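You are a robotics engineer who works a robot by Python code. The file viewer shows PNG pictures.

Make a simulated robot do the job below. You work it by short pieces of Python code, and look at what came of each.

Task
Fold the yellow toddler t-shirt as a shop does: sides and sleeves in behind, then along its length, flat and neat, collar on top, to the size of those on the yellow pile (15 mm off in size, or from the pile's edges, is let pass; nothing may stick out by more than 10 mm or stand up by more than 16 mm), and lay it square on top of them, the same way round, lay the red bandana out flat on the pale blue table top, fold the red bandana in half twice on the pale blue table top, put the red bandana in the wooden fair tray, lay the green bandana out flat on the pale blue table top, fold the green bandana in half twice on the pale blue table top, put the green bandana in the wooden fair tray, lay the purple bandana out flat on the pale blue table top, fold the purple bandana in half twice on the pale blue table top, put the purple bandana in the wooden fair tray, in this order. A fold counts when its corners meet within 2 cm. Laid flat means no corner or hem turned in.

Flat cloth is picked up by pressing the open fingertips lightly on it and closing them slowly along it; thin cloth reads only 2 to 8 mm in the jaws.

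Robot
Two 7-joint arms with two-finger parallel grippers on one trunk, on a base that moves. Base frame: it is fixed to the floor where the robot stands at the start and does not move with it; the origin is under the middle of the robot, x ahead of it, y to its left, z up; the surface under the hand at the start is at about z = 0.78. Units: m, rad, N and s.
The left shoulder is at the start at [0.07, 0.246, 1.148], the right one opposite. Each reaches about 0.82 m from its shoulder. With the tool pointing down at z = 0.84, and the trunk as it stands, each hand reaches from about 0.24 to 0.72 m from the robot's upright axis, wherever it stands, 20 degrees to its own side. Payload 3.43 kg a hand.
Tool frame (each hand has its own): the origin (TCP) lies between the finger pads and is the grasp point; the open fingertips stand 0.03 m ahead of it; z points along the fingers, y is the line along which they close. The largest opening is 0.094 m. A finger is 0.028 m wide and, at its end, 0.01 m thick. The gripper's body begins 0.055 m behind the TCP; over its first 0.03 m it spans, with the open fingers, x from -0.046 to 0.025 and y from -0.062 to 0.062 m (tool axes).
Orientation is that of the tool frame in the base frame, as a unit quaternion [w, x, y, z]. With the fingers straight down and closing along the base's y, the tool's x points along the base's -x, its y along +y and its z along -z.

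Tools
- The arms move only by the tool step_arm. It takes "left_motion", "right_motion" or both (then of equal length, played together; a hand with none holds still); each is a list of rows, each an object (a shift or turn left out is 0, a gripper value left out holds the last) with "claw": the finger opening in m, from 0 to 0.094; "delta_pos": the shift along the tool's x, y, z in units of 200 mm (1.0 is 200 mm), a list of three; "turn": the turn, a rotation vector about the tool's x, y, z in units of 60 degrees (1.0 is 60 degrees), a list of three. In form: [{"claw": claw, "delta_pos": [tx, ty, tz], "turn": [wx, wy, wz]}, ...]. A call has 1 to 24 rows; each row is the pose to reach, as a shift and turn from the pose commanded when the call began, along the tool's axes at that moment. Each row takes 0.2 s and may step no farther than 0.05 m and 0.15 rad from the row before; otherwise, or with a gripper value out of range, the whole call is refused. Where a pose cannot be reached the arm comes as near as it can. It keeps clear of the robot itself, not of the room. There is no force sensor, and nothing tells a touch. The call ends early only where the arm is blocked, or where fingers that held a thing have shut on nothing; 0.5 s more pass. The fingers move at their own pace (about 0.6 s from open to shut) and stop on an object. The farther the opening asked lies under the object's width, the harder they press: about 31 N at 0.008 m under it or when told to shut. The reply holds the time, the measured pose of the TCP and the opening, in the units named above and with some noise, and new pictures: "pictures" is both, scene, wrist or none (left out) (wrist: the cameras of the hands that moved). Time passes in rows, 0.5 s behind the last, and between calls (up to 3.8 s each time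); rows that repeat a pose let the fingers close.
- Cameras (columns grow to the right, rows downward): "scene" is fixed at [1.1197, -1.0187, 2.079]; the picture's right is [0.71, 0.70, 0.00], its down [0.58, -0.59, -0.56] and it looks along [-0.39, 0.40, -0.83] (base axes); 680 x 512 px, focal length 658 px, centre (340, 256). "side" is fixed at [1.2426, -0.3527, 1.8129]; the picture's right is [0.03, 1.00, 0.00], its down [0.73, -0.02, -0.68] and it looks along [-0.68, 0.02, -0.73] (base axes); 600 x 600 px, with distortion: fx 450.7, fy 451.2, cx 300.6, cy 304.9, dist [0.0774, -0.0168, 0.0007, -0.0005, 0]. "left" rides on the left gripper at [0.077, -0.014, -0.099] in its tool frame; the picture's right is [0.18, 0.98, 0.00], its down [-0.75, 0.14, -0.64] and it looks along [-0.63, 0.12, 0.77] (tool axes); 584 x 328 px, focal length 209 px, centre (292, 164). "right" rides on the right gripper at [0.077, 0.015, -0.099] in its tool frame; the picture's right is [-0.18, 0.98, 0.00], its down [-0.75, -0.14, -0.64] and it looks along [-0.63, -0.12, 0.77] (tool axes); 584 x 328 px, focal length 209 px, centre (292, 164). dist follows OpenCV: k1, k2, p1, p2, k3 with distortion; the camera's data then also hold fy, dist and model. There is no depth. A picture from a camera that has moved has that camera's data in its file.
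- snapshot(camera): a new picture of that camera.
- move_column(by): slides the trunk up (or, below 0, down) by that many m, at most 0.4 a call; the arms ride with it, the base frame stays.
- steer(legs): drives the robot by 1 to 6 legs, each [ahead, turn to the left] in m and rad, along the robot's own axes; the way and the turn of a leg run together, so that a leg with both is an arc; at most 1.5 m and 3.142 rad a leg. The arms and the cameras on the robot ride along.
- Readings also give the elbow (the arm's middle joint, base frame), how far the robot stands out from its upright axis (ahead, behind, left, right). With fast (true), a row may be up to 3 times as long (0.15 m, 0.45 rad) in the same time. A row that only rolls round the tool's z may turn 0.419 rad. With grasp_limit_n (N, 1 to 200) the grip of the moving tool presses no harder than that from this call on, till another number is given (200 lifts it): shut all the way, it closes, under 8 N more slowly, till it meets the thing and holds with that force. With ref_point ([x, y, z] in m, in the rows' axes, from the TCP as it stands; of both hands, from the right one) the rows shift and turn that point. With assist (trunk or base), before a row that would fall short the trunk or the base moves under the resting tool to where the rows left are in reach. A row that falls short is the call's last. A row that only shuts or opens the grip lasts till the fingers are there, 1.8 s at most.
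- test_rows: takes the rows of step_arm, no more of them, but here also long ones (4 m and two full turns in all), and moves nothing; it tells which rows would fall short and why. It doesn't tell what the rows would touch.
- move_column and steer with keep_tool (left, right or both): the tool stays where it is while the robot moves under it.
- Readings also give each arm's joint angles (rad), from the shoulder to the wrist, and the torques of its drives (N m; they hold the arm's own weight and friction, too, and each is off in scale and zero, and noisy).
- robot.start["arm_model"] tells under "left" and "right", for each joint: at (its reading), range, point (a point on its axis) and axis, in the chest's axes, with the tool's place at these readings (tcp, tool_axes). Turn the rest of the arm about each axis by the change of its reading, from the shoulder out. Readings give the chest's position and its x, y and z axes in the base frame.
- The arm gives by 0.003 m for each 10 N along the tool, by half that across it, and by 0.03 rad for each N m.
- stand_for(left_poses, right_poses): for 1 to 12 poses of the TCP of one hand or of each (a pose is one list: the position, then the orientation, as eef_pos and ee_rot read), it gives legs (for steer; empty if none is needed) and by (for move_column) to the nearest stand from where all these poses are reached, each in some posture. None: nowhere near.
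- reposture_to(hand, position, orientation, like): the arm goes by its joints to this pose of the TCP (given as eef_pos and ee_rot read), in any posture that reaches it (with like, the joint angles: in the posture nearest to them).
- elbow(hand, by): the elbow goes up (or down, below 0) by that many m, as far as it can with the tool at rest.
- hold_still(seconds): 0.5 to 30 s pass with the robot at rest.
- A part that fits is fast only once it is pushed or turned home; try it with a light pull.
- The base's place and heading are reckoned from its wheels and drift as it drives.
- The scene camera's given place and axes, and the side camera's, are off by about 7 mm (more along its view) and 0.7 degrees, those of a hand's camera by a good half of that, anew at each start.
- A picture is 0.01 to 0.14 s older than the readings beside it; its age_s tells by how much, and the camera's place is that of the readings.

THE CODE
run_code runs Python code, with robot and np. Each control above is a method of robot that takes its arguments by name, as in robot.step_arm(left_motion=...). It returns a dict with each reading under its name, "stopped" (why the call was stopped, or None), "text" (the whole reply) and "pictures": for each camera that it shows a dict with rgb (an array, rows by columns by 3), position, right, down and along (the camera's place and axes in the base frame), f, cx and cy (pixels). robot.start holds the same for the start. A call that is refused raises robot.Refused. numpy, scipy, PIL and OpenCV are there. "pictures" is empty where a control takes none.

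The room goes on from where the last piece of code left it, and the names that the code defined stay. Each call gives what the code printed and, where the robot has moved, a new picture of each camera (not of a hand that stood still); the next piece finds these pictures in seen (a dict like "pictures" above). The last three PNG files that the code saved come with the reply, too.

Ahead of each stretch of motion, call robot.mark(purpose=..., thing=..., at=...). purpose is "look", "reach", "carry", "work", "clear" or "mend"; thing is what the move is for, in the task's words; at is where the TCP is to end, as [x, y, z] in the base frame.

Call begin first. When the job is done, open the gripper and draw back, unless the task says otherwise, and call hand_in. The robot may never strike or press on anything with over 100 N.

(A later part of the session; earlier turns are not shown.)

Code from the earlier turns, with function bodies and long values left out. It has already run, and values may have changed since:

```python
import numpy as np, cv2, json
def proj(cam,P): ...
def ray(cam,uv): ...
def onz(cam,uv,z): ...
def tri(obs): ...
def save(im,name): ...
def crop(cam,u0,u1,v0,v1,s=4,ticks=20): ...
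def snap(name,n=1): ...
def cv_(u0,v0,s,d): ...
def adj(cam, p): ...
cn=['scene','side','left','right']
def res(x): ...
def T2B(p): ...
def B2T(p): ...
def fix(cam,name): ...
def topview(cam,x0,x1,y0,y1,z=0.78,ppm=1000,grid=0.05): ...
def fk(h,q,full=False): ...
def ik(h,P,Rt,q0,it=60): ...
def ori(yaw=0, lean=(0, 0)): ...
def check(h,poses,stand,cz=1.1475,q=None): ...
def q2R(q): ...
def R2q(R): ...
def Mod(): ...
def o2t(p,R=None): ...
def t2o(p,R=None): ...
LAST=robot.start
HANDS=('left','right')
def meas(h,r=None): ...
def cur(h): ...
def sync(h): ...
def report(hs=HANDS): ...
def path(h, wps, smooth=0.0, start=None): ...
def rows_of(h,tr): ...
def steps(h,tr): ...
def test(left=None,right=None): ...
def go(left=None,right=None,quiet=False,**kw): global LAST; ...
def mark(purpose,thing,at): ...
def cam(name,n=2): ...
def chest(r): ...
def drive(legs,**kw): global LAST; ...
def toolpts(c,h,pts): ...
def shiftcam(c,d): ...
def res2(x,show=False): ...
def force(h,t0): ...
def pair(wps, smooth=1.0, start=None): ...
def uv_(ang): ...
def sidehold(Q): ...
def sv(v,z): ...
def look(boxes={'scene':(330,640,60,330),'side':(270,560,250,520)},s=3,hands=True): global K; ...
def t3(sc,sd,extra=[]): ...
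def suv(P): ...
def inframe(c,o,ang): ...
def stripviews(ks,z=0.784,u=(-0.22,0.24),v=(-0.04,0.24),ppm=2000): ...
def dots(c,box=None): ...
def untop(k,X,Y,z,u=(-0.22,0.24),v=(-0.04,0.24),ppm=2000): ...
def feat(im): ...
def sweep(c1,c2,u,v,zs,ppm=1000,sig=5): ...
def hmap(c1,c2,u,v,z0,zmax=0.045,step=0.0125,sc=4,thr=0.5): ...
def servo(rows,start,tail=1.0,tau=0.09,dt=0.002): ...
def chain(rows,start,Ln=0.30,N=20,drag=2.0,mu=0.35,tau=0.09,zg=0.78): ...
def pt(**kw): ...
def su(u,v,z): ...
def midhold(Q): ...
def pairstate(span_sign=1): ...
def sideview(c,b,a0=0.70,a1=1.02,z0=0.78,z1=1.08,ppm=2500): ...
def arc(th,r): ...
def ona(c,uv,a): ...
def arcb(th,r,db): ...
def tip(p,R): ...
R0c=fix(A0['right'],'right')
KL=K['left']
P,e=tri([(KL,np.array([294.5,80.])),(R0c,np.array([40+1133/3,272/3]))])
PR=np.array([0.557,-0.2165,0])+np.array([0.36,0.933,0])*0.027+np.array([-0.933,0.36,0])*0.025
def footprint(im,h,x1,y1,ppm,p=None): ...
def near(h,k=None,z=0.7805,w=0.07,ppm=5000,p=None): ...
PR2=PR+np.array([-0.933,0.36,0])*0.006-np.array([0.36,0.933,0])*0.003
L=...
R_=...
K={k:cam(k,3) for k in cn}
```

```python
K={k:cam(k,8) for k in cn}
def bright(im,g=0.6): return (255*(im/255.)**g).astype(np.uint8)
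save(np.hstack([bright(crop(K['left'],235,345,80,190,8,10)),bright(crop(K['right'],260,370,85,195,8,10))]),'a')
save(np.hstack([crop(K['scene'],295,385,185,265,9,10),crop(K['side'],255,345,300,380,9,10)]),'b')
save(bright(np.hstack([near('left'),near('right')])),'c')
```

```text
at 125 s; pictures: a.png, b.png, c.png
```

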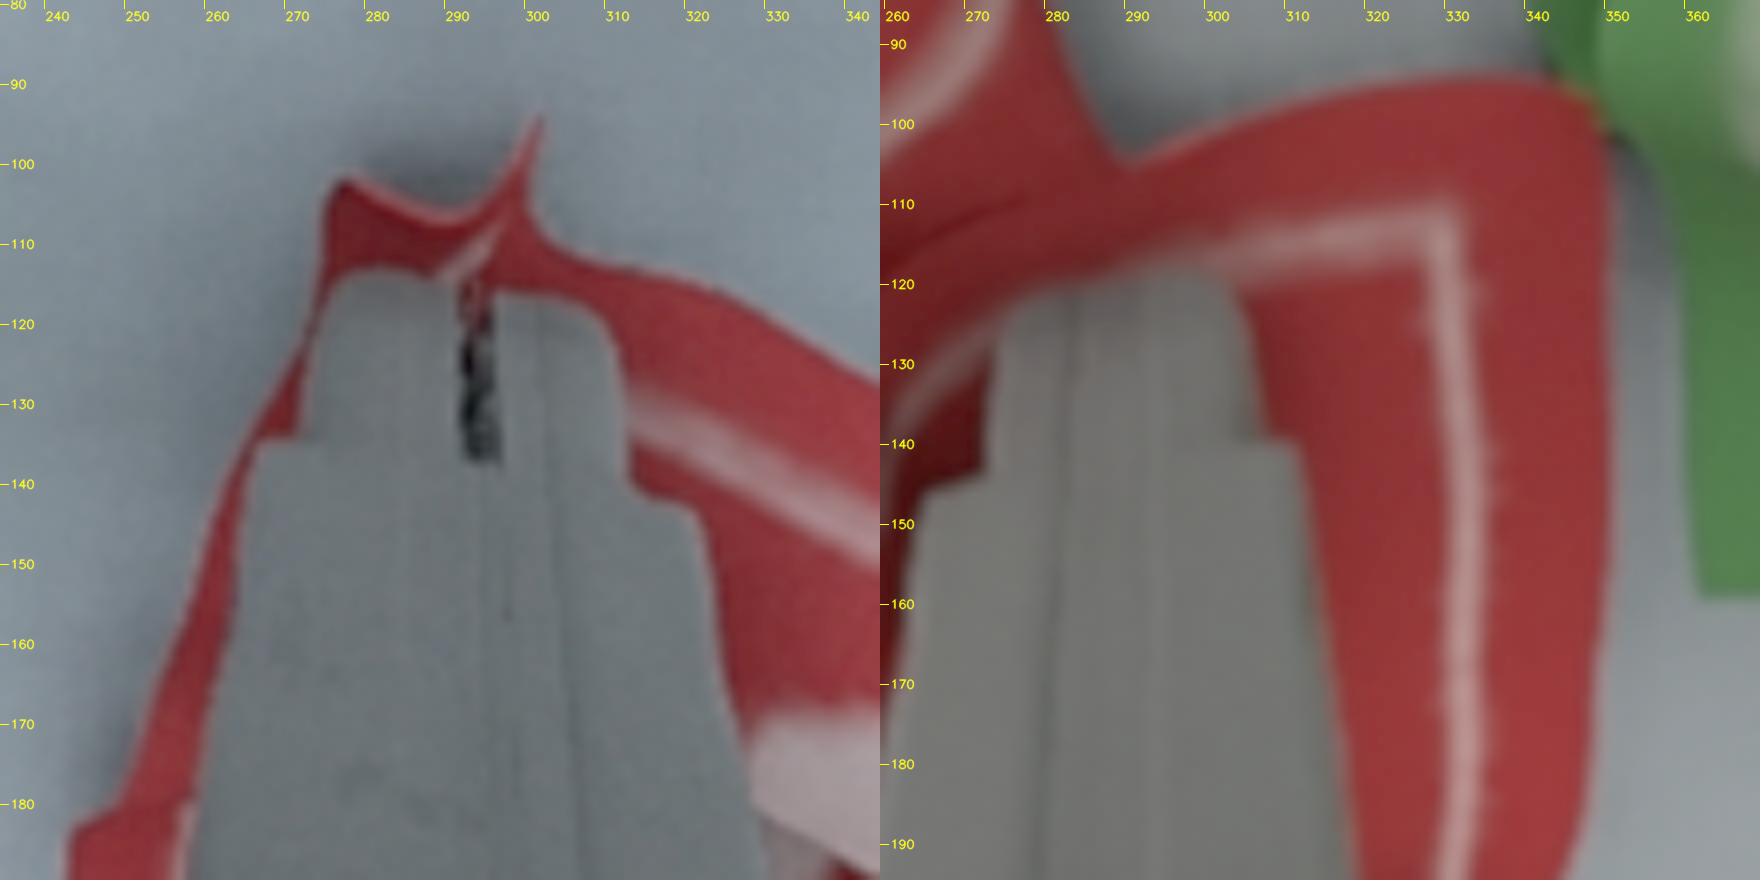

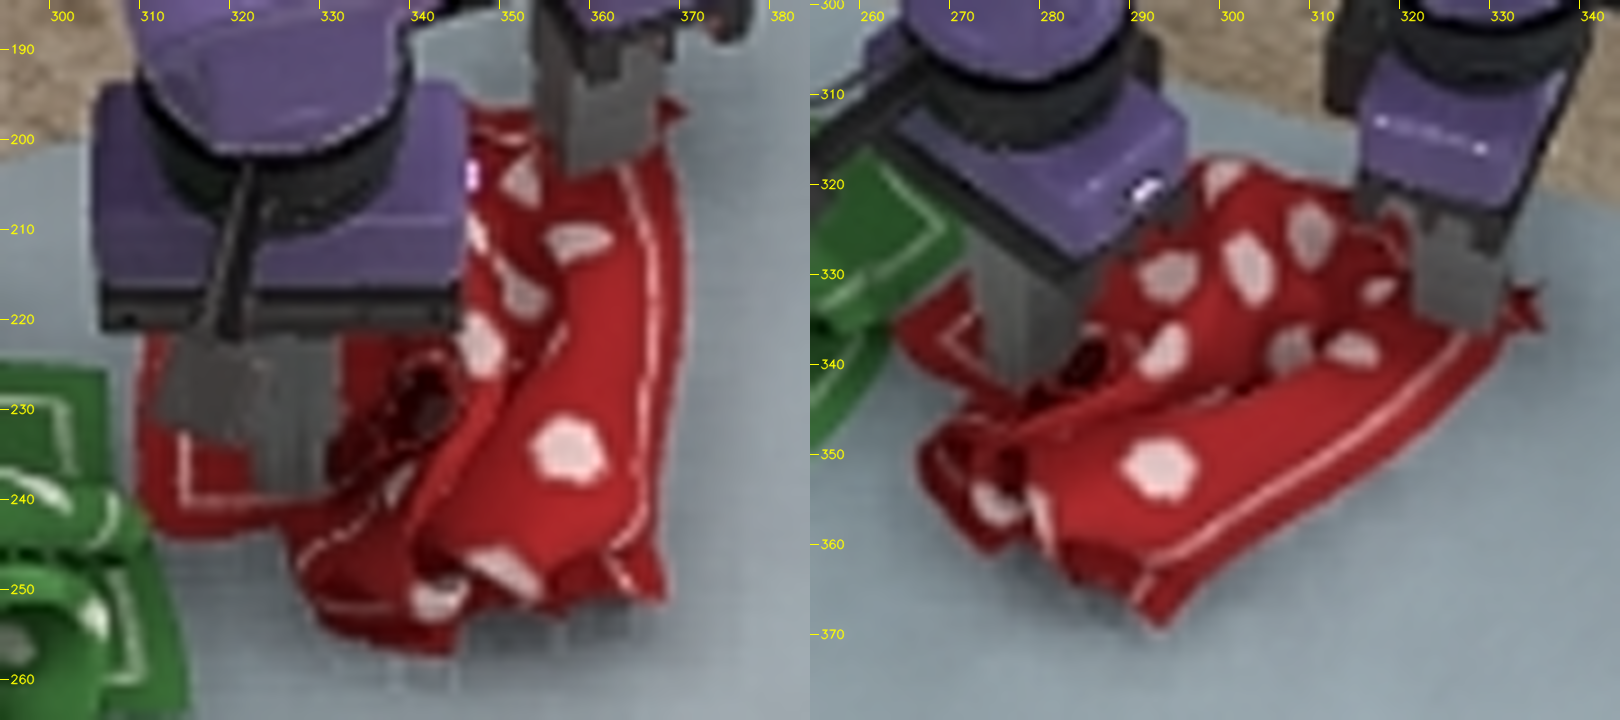

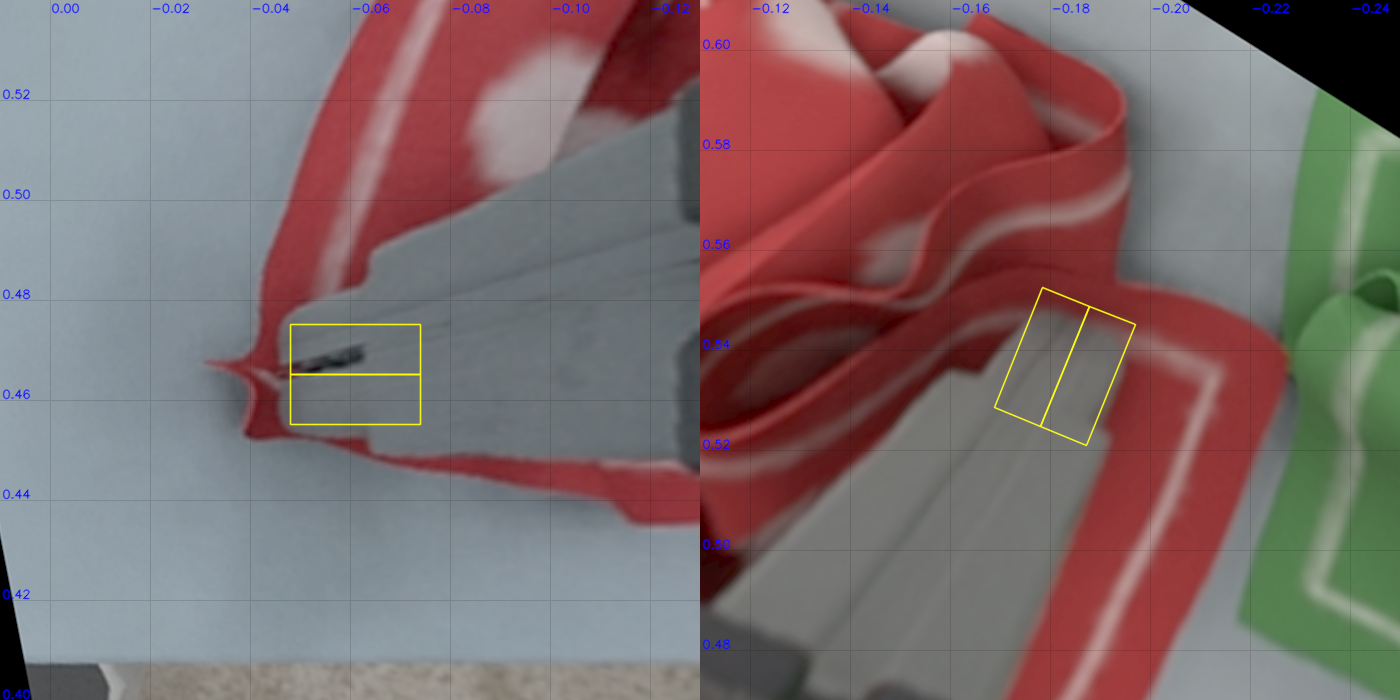

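```python
PR3=np.array([0.513,-0.2055,0])
p=cur('right')[0]
R_=path('right',[(p+[0,0,0.014],None,None,2),(PR3+[0.004,0.004,0.838],ori(95),0.034,8),(PR3+[0,0,0.822],ori(68),None,4),(PR3+[0,0,0.807],None,None,3),(None,None,None,1)],0.4)
test(None,R_)
mark('mend','red bandana',R_[-1][0])
go(None,R_)
K['right']=cam('right',3)
a=bright(near('right'))
go(None,path('right',[(None,None,0.0,8)]))
K['right']=cam('right',3)
save(np.hstack([a,bright(crop(K['right'],220,360,60,200,5,10))]),'a')
```

```text
{'right': (18, [0.007, 0.137])}
every row is in reach
right at [ 0.5105 -0.204   0.81  ] off mm [-2.5  1.5  3. ] rot [ 0.003  0.003 -0.005] grip 0.0339 q [ 0.73  0.91  2.03  2.08 -1.48 -1.94  0.22]
right at [ 0.5109 -0.2041  0.81  ] off mm [-2.1  1.4  3. ] rot [ 0.006  0.003 -0.009] grip 0.0023 q [ 0.73  0.91  2.02  2.08 -1.47 -1.94  0.22]
at 135 s; pictures: scene, right, side, a.png
```

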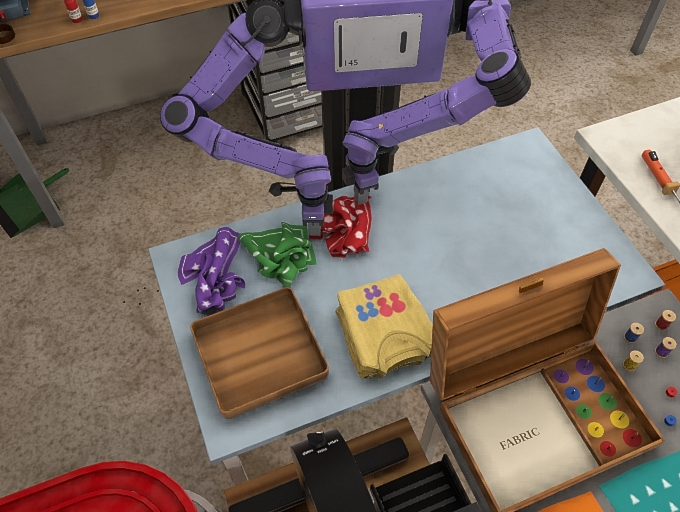

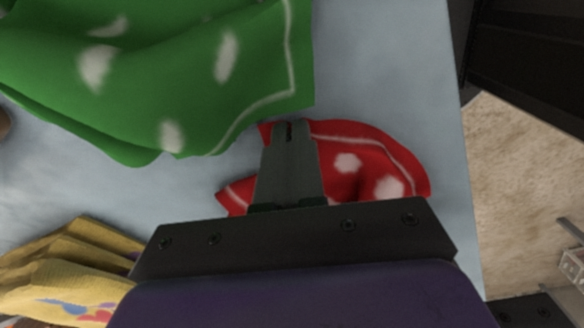

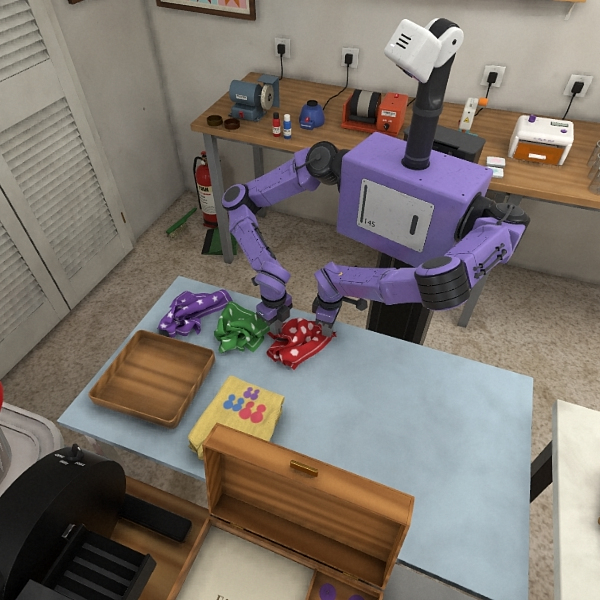

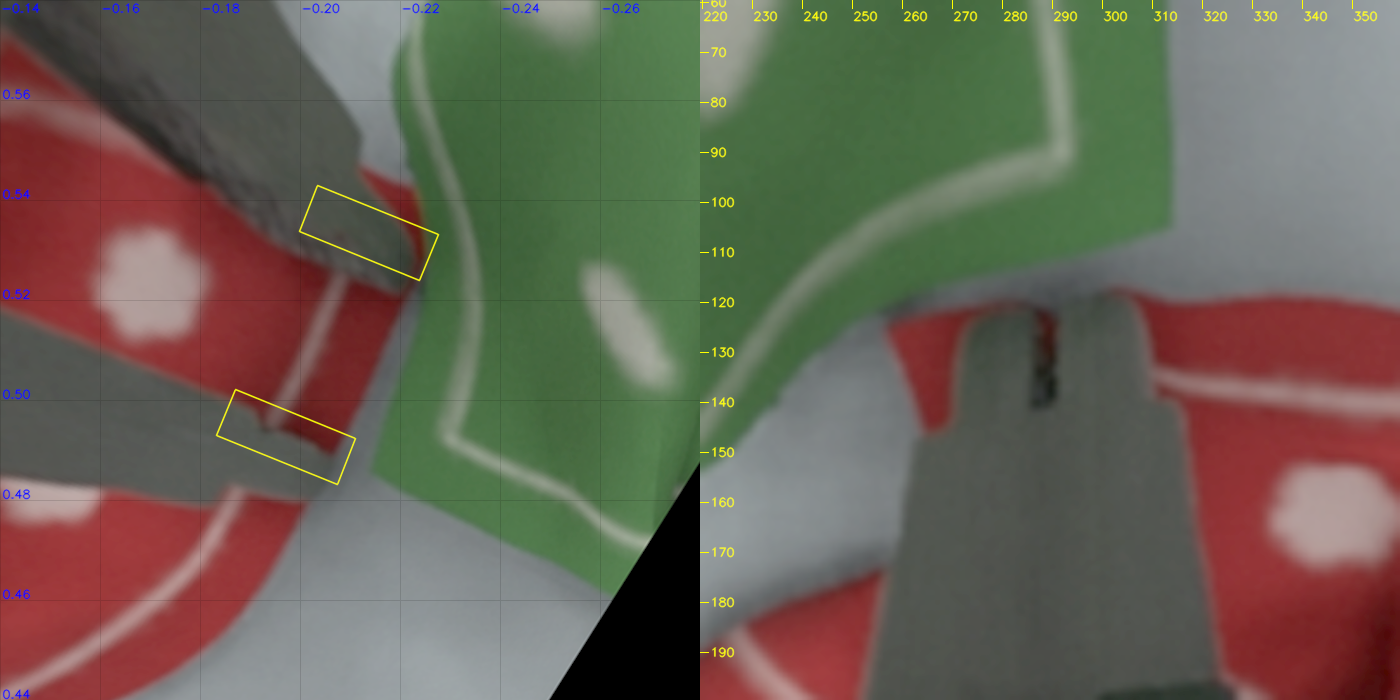

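```python
L=path('left',[((0.47,-0.05,0.84),None,None,2),((0.50,0.0,0.98),ori(-88),None,6),((0.58,0.12,1.09),ori(-90),None,6),((0.70,0.196,1.11),None,None,6),(None,None,None,1)],1.0)
R_=path('right',[((0.513,-0.195,0.84),ori(64),None,2),((0.525,-0.168,0.98),ori(35),None,6),((0.585,-0.058,1.09),ori(5),None,6),((0.70,0.018,1.11),ori(0),None,6),(None,None,None,1)],1.0)
print([round(np.linalg.norm(l[0]-r[0]),3) for l,r in zip(L,R_)]);test(L,R_)
mark('carry','red bandana',(0.47,0.196,0.81))
go(L,R_)
look({'scene':(380,560,100,280),'side':(280,460,290,470)},5)
```

```text
[np.float64(0.152), np.float64(0.152), np.float64(0.154), np.float64(0.157), np.float64(0.16), np.float64(0.163), np.float64(0.166), np.float64(0.169), np.float64(0.171), np.float64(0.172), np.float64(0.174), np.float64(0.175), np.float64(0.176), np.float64(0.177), np.float64(0.178), np.float64(0.178), np.float64(0.178), np.float64(0.178), np.float64(0.178), np.float64(0.178), np.float64(0.178)]
{'left': (21, [0.03, 0.006]), 'right': (21, [0.028, 0.087])}
every row is in reach
left at [0.6995 0.1957 1.1112] off mm [-0.5 -0.3  1.2] rot [ 0.006 -0.002  0.002] grip 0.0017 q [ 2.32  0.96  1.11  1.82 -0.47 -2.02  0.15]
right at [0.7005 0.0179 1.1109] off mm [ 0.5 -0.1  0.9] rot [-0.001  0.004  0.002] grip 0.0023 q [ 1.79 -0.11  1.75  0.95 -0.63 -2.3   1.66]
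at 143 s; pictures: scene, right, left, side, a.png
```

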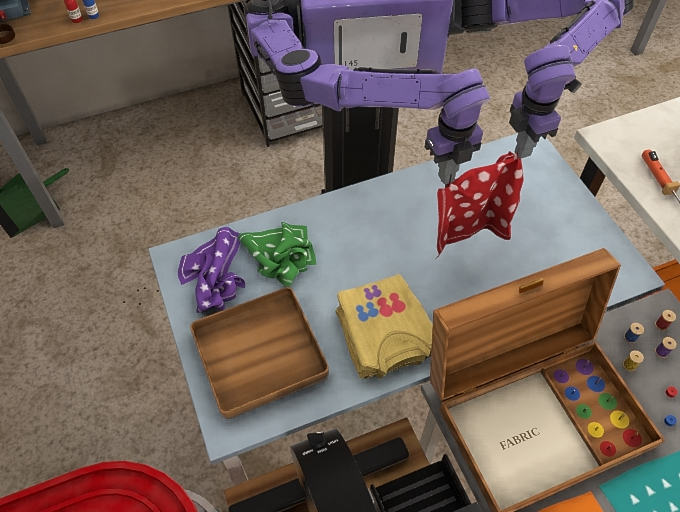

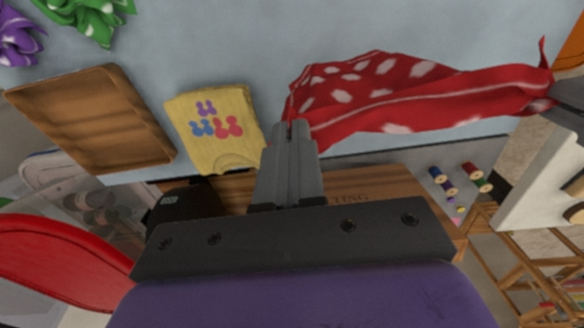

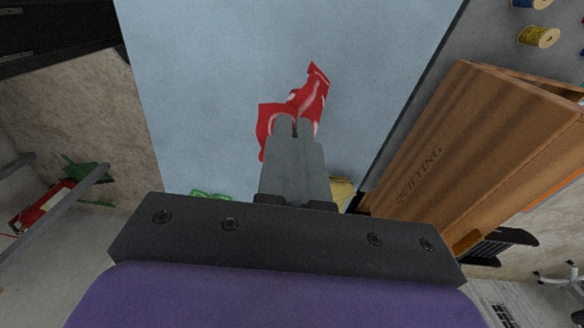

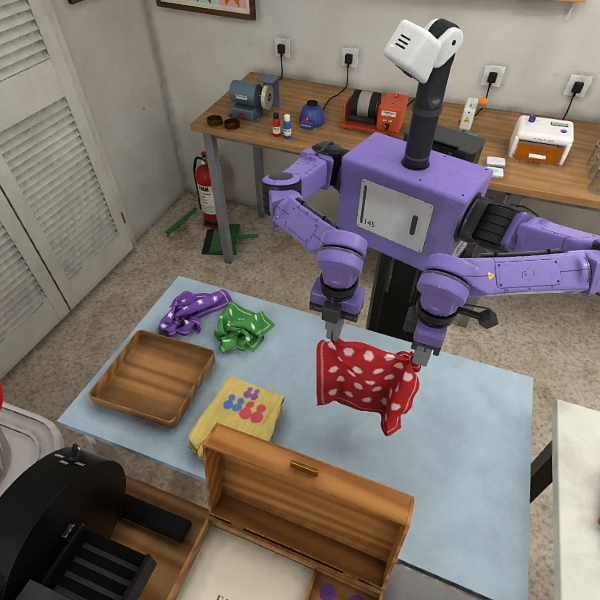

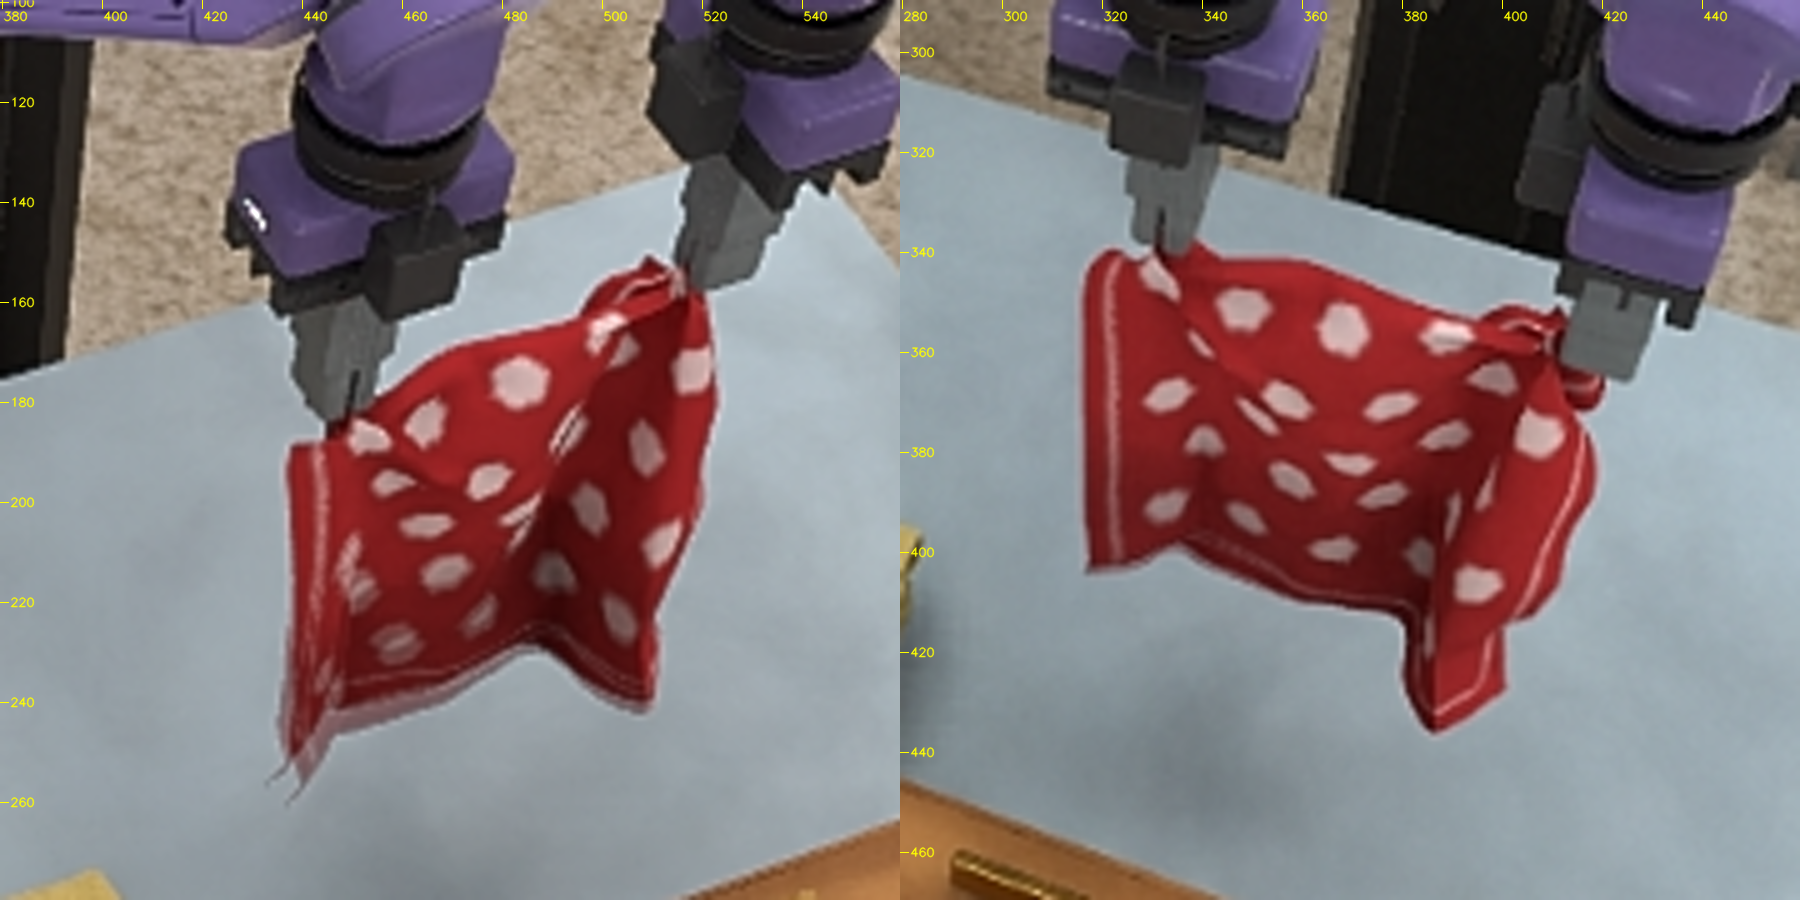

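```python
K={k:cam(k,4) for k in cn}
save(np.hstack([crop(K['scene'],420,540,140,270,7,10),crop(K['side'],305,435,320,450,7,10)]),'a')
save(bright(crop(K['right'],270,584,20,170,5,10)),'b')
```

```text
at 143 s; pictures: a.png, b.png
```

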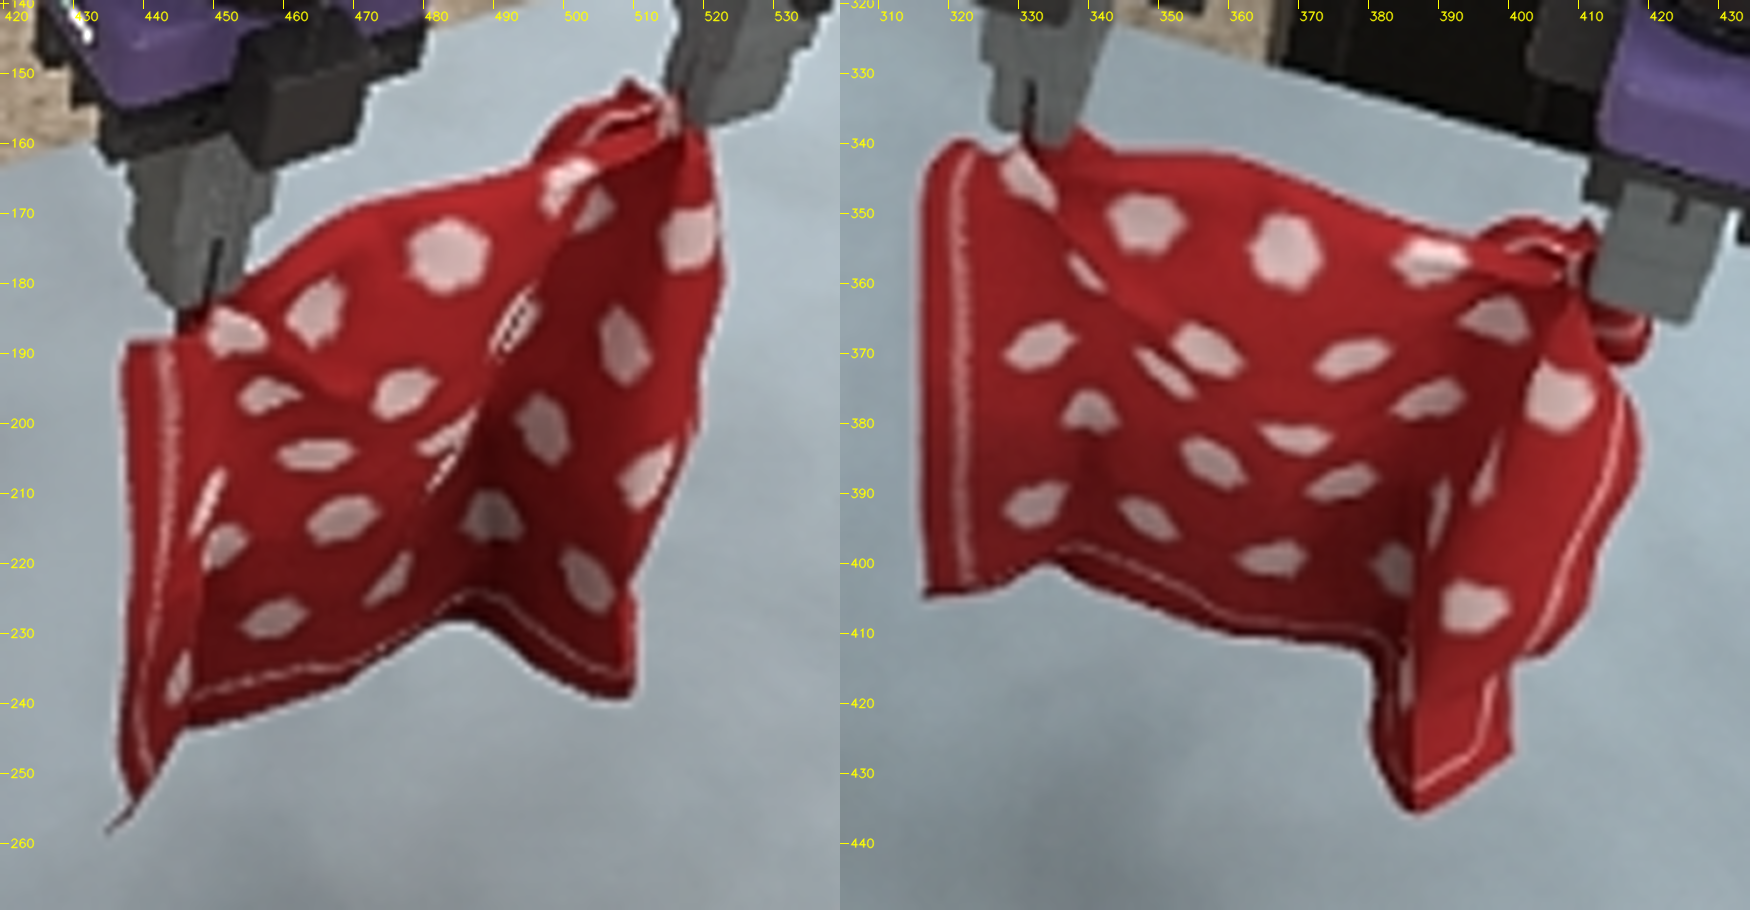

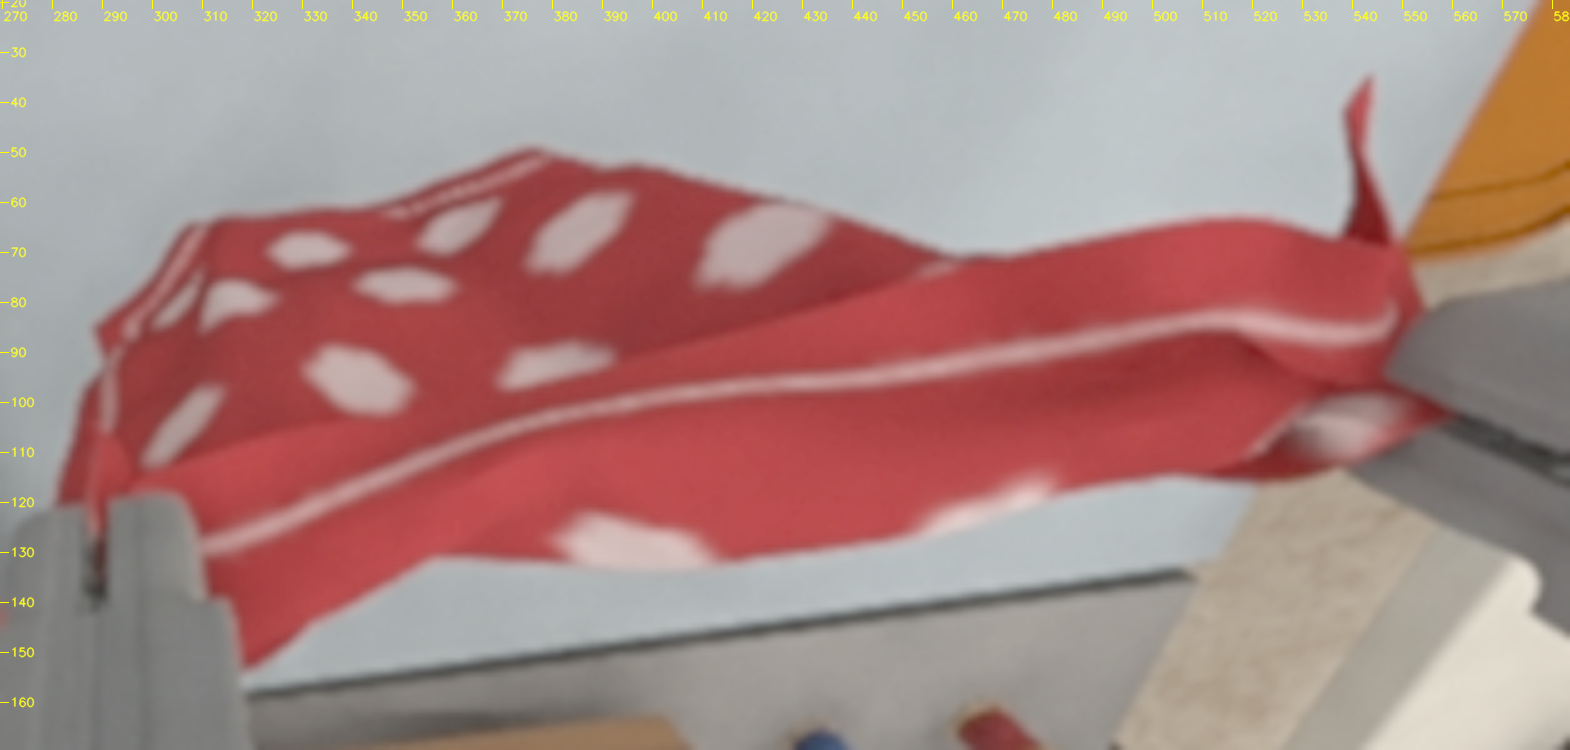

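```python
print(t3((434.7,258.5),(316.7,404.7)))
def layrows(rows,bl,br,dar=0.0,yl=-90,yr=0,dal=0.0):
    L=[];R=[]
    for a,z,t in rows:
        Rl=ori(yl,(t,0));Rr=ori(yr,(t,0))
        L.append((tip((a+dal,bl,z),Rl),Rl,0.0));R.append((tip((a+dar,br,z),Rr),Rr,0.0))
    return L,R
rows=[(0.725,1.08,7),(0.76,1.075,14),(0.79,1.062,21),(0.805,1.05,25),(0.765,1.022,23),(0.725,0.994,21),(0.688,0.966,19),(0.654,0.94,17),(0.622,0.915,15),(0.592,0.888,13),(0.566,0.865,11),(0.542,0.843,9),(0.521,0.826,7),(0.502,0.809,5),(0.488,0.797,3),(0.477,0.788,1),(0.471,0.784,0),(0.47,0.783,0)]
L,R_=layrows(rows,0.201,0.016,dar=-0.013)
test(L,R_)
mark('work','red bandana',L[-1][0])
go(L,R_)
def table(ks=('scene','side'),a=(0.40,0.78),b=(-0.10,0.28),ppm=2200,z=0.7805,name='a'):
    save(np.hstack([topview(K[k],*a,*b,z,ppm,0.02) for k in ks]),name)
K={k:cam(k,3) for k in cn};table()
```

```text
[0.73813149 0.00345052 0.85598428]
{'left': (18, [0.048, 0.122]), 'right': (18, [0.048, 0.122])}
left hand would fall short: row 11, 12, 13, 14, 15, 16, 17, 18 (row 11: joint 4 at its end (1 is at the shoulder); short by 0.024 m and 0.017 rad; the last pose is in reach with the trunk moved by 0.05 m; with assist the robot looks for a place from which the rows are in reach)
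left at [0.5781 0.2012 0.9105] off mm [108.1   0.2  97.5] rot [ 0.002 -0.211  0.001] grip 0.0017 q [ 1.97  1.26  0.96  2.51 -1.43 -1.59  0.46]
right at [0.5466 0.0167 0.8957] off mm [89.6  0.7 82.7] rot [ 0.004 -0.189 -0.   ] grip 0.0023 q [ 1.42  0.3   1.5   1.98 -1.37 -1.8   1.99]
at 146 s; pictures: scene, right, left, side, a.png
```

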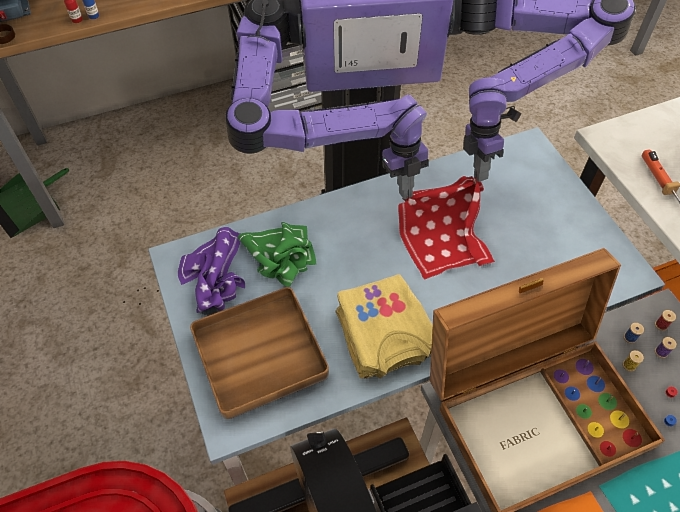

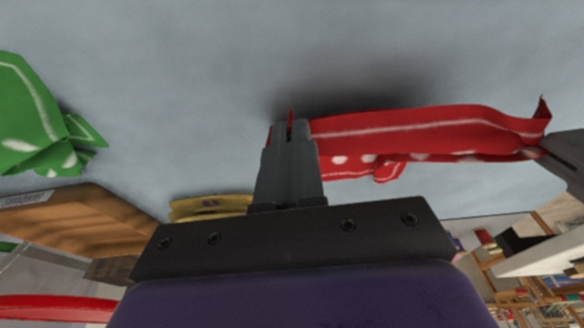

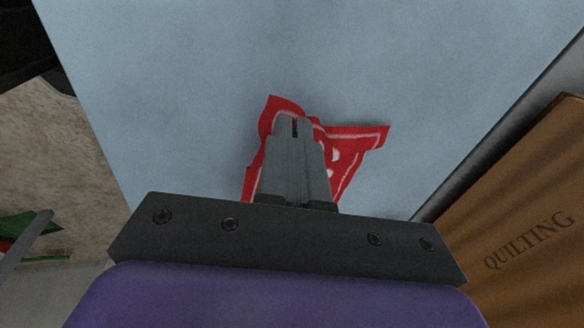

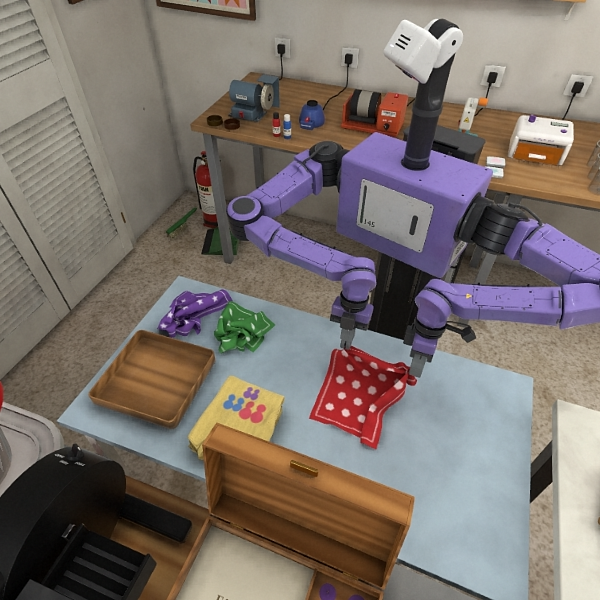

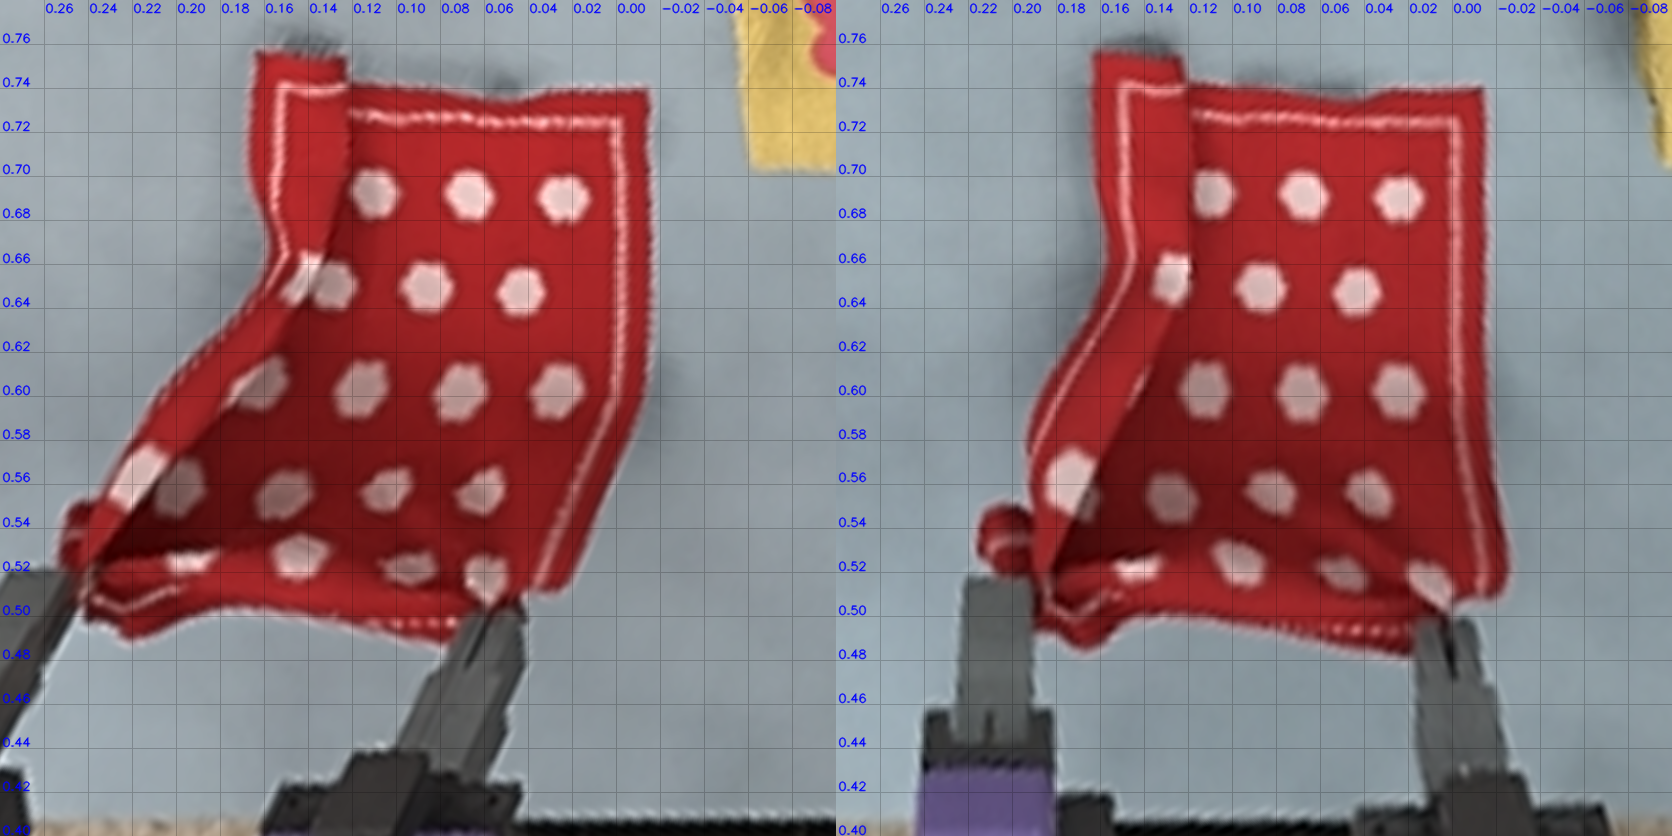

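```python
def column(by,keep='both'):
    global LAST
    LAST=robot.move_column(by=by,keep_tool=keep) if keep else robot.move_column(by=by)
    print(LAST['chest position'],LAST['stopped'])
_go=go
def go(left=None,right=None,force=False,**kw):
    trs={h:tr for h,tr in(('left',left),('right',right)) if tr};n=max(len(t) for t in trs.values())
    if not force:
        idx=list(range(n)) if n<=24 else sorted(set(np.linspace(0,n-1,24).astype(int)))
        r=robot.test_rows(**{h+'_motion':rows_of(h,[(list(t)+[t[-1]]*n)[i] for i in idx]) for h,t in trs.items()})
        if 'every row is in reach' not in r['text']: raise RuntimeError(r['text'])
    ok=_go(left,right,**kw)
    for h in trs:
        if np.linalg.norm(meas(h)[0]-cur(h)[0])>0.009: sync(h);print('resynced',h,LAST['text'][:200])
    return ok
mark('work','red bandana',(0.503,0.205,0.81))
column(0.06)
for h in HANDS:sync(h)
report()
```

```text
[0.1893, 0.0014, 1.2057] None
left at [0.5782 0.2003 0.9097] off mm [0. 0. 0.] rot [0. 0. 0.] grip 0.0017 q [ 1.82  1.19  0.89  2.44 -1.67 -1.45  0.48]
right at [0.547  0.0168 0.895 ] off mm [0. 0. 0.] rot [0. 0. 0.] grip 0.0023 q [ 1.31  0.28  1.43  1.92 -1.54 -1.72  1.94]
at 147 s; pictures: scene, side
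```

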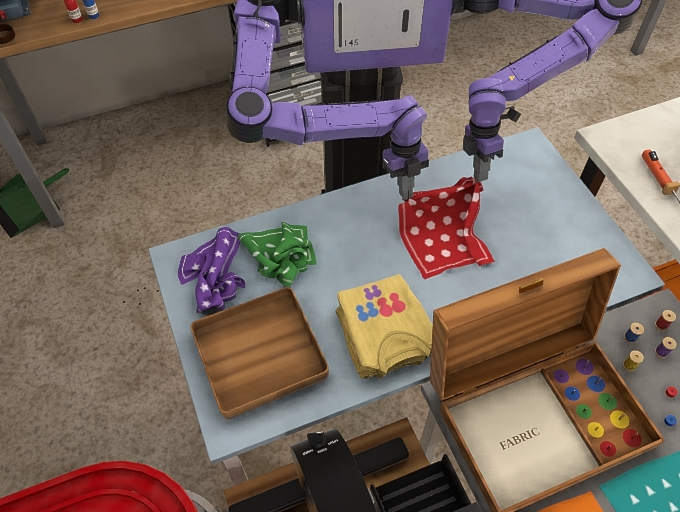

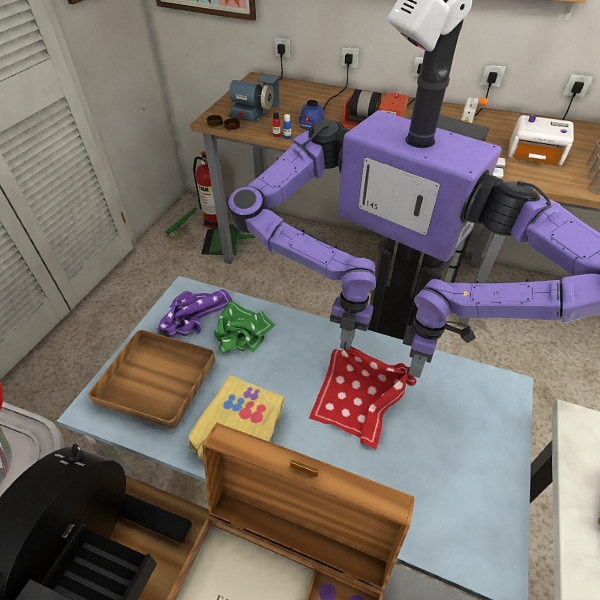

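```python
L=path('left',[((0.555,0.216,0.868),ori(-90,(6,0)),None,3),((0.522,0.228,0.828),ori(-90),None,4),((0.508,0.230,0.815),None,None,2),((0.508,0.230,0.8085),None,None,2)],0.5)
R_=path('right',[((0.526,0.026,0.862),ori(0,(6,0)),None,3),((0.493,0.034,0.826),ori(0),None,4),((0.479,0.035,0.814),None,None,2),((0.479,0.035,0.8075),None,None,2)],0.5)
go(L,R_)
K={k:cam(k,3) for k in cn};table()
save(np.hstack([bright(crop(K[h],200,400,60,200,4,10)) for h in HANDS]),'b')
```

```text
left at [0.5078 0.2297 0.8115] off mm [-0.2 -0.3  3. ] rot [-0.007 -0.003 -0.001] grip 0.0017 q [ 1.57  1.19  0.76  2.37 -1.88 -1.21  0.4 ]
right at [0.4781 0.0365 0.8105] off mm [-0.9  1.5  3. ] rot [0.004 0.001 0.002] grip 0.0026 q [ 1.14  0.22  1.32  1.84 -1.59 -1.64  1.94]
at 150 s; pictures: scene, right, left, side, a.png, b.png
```

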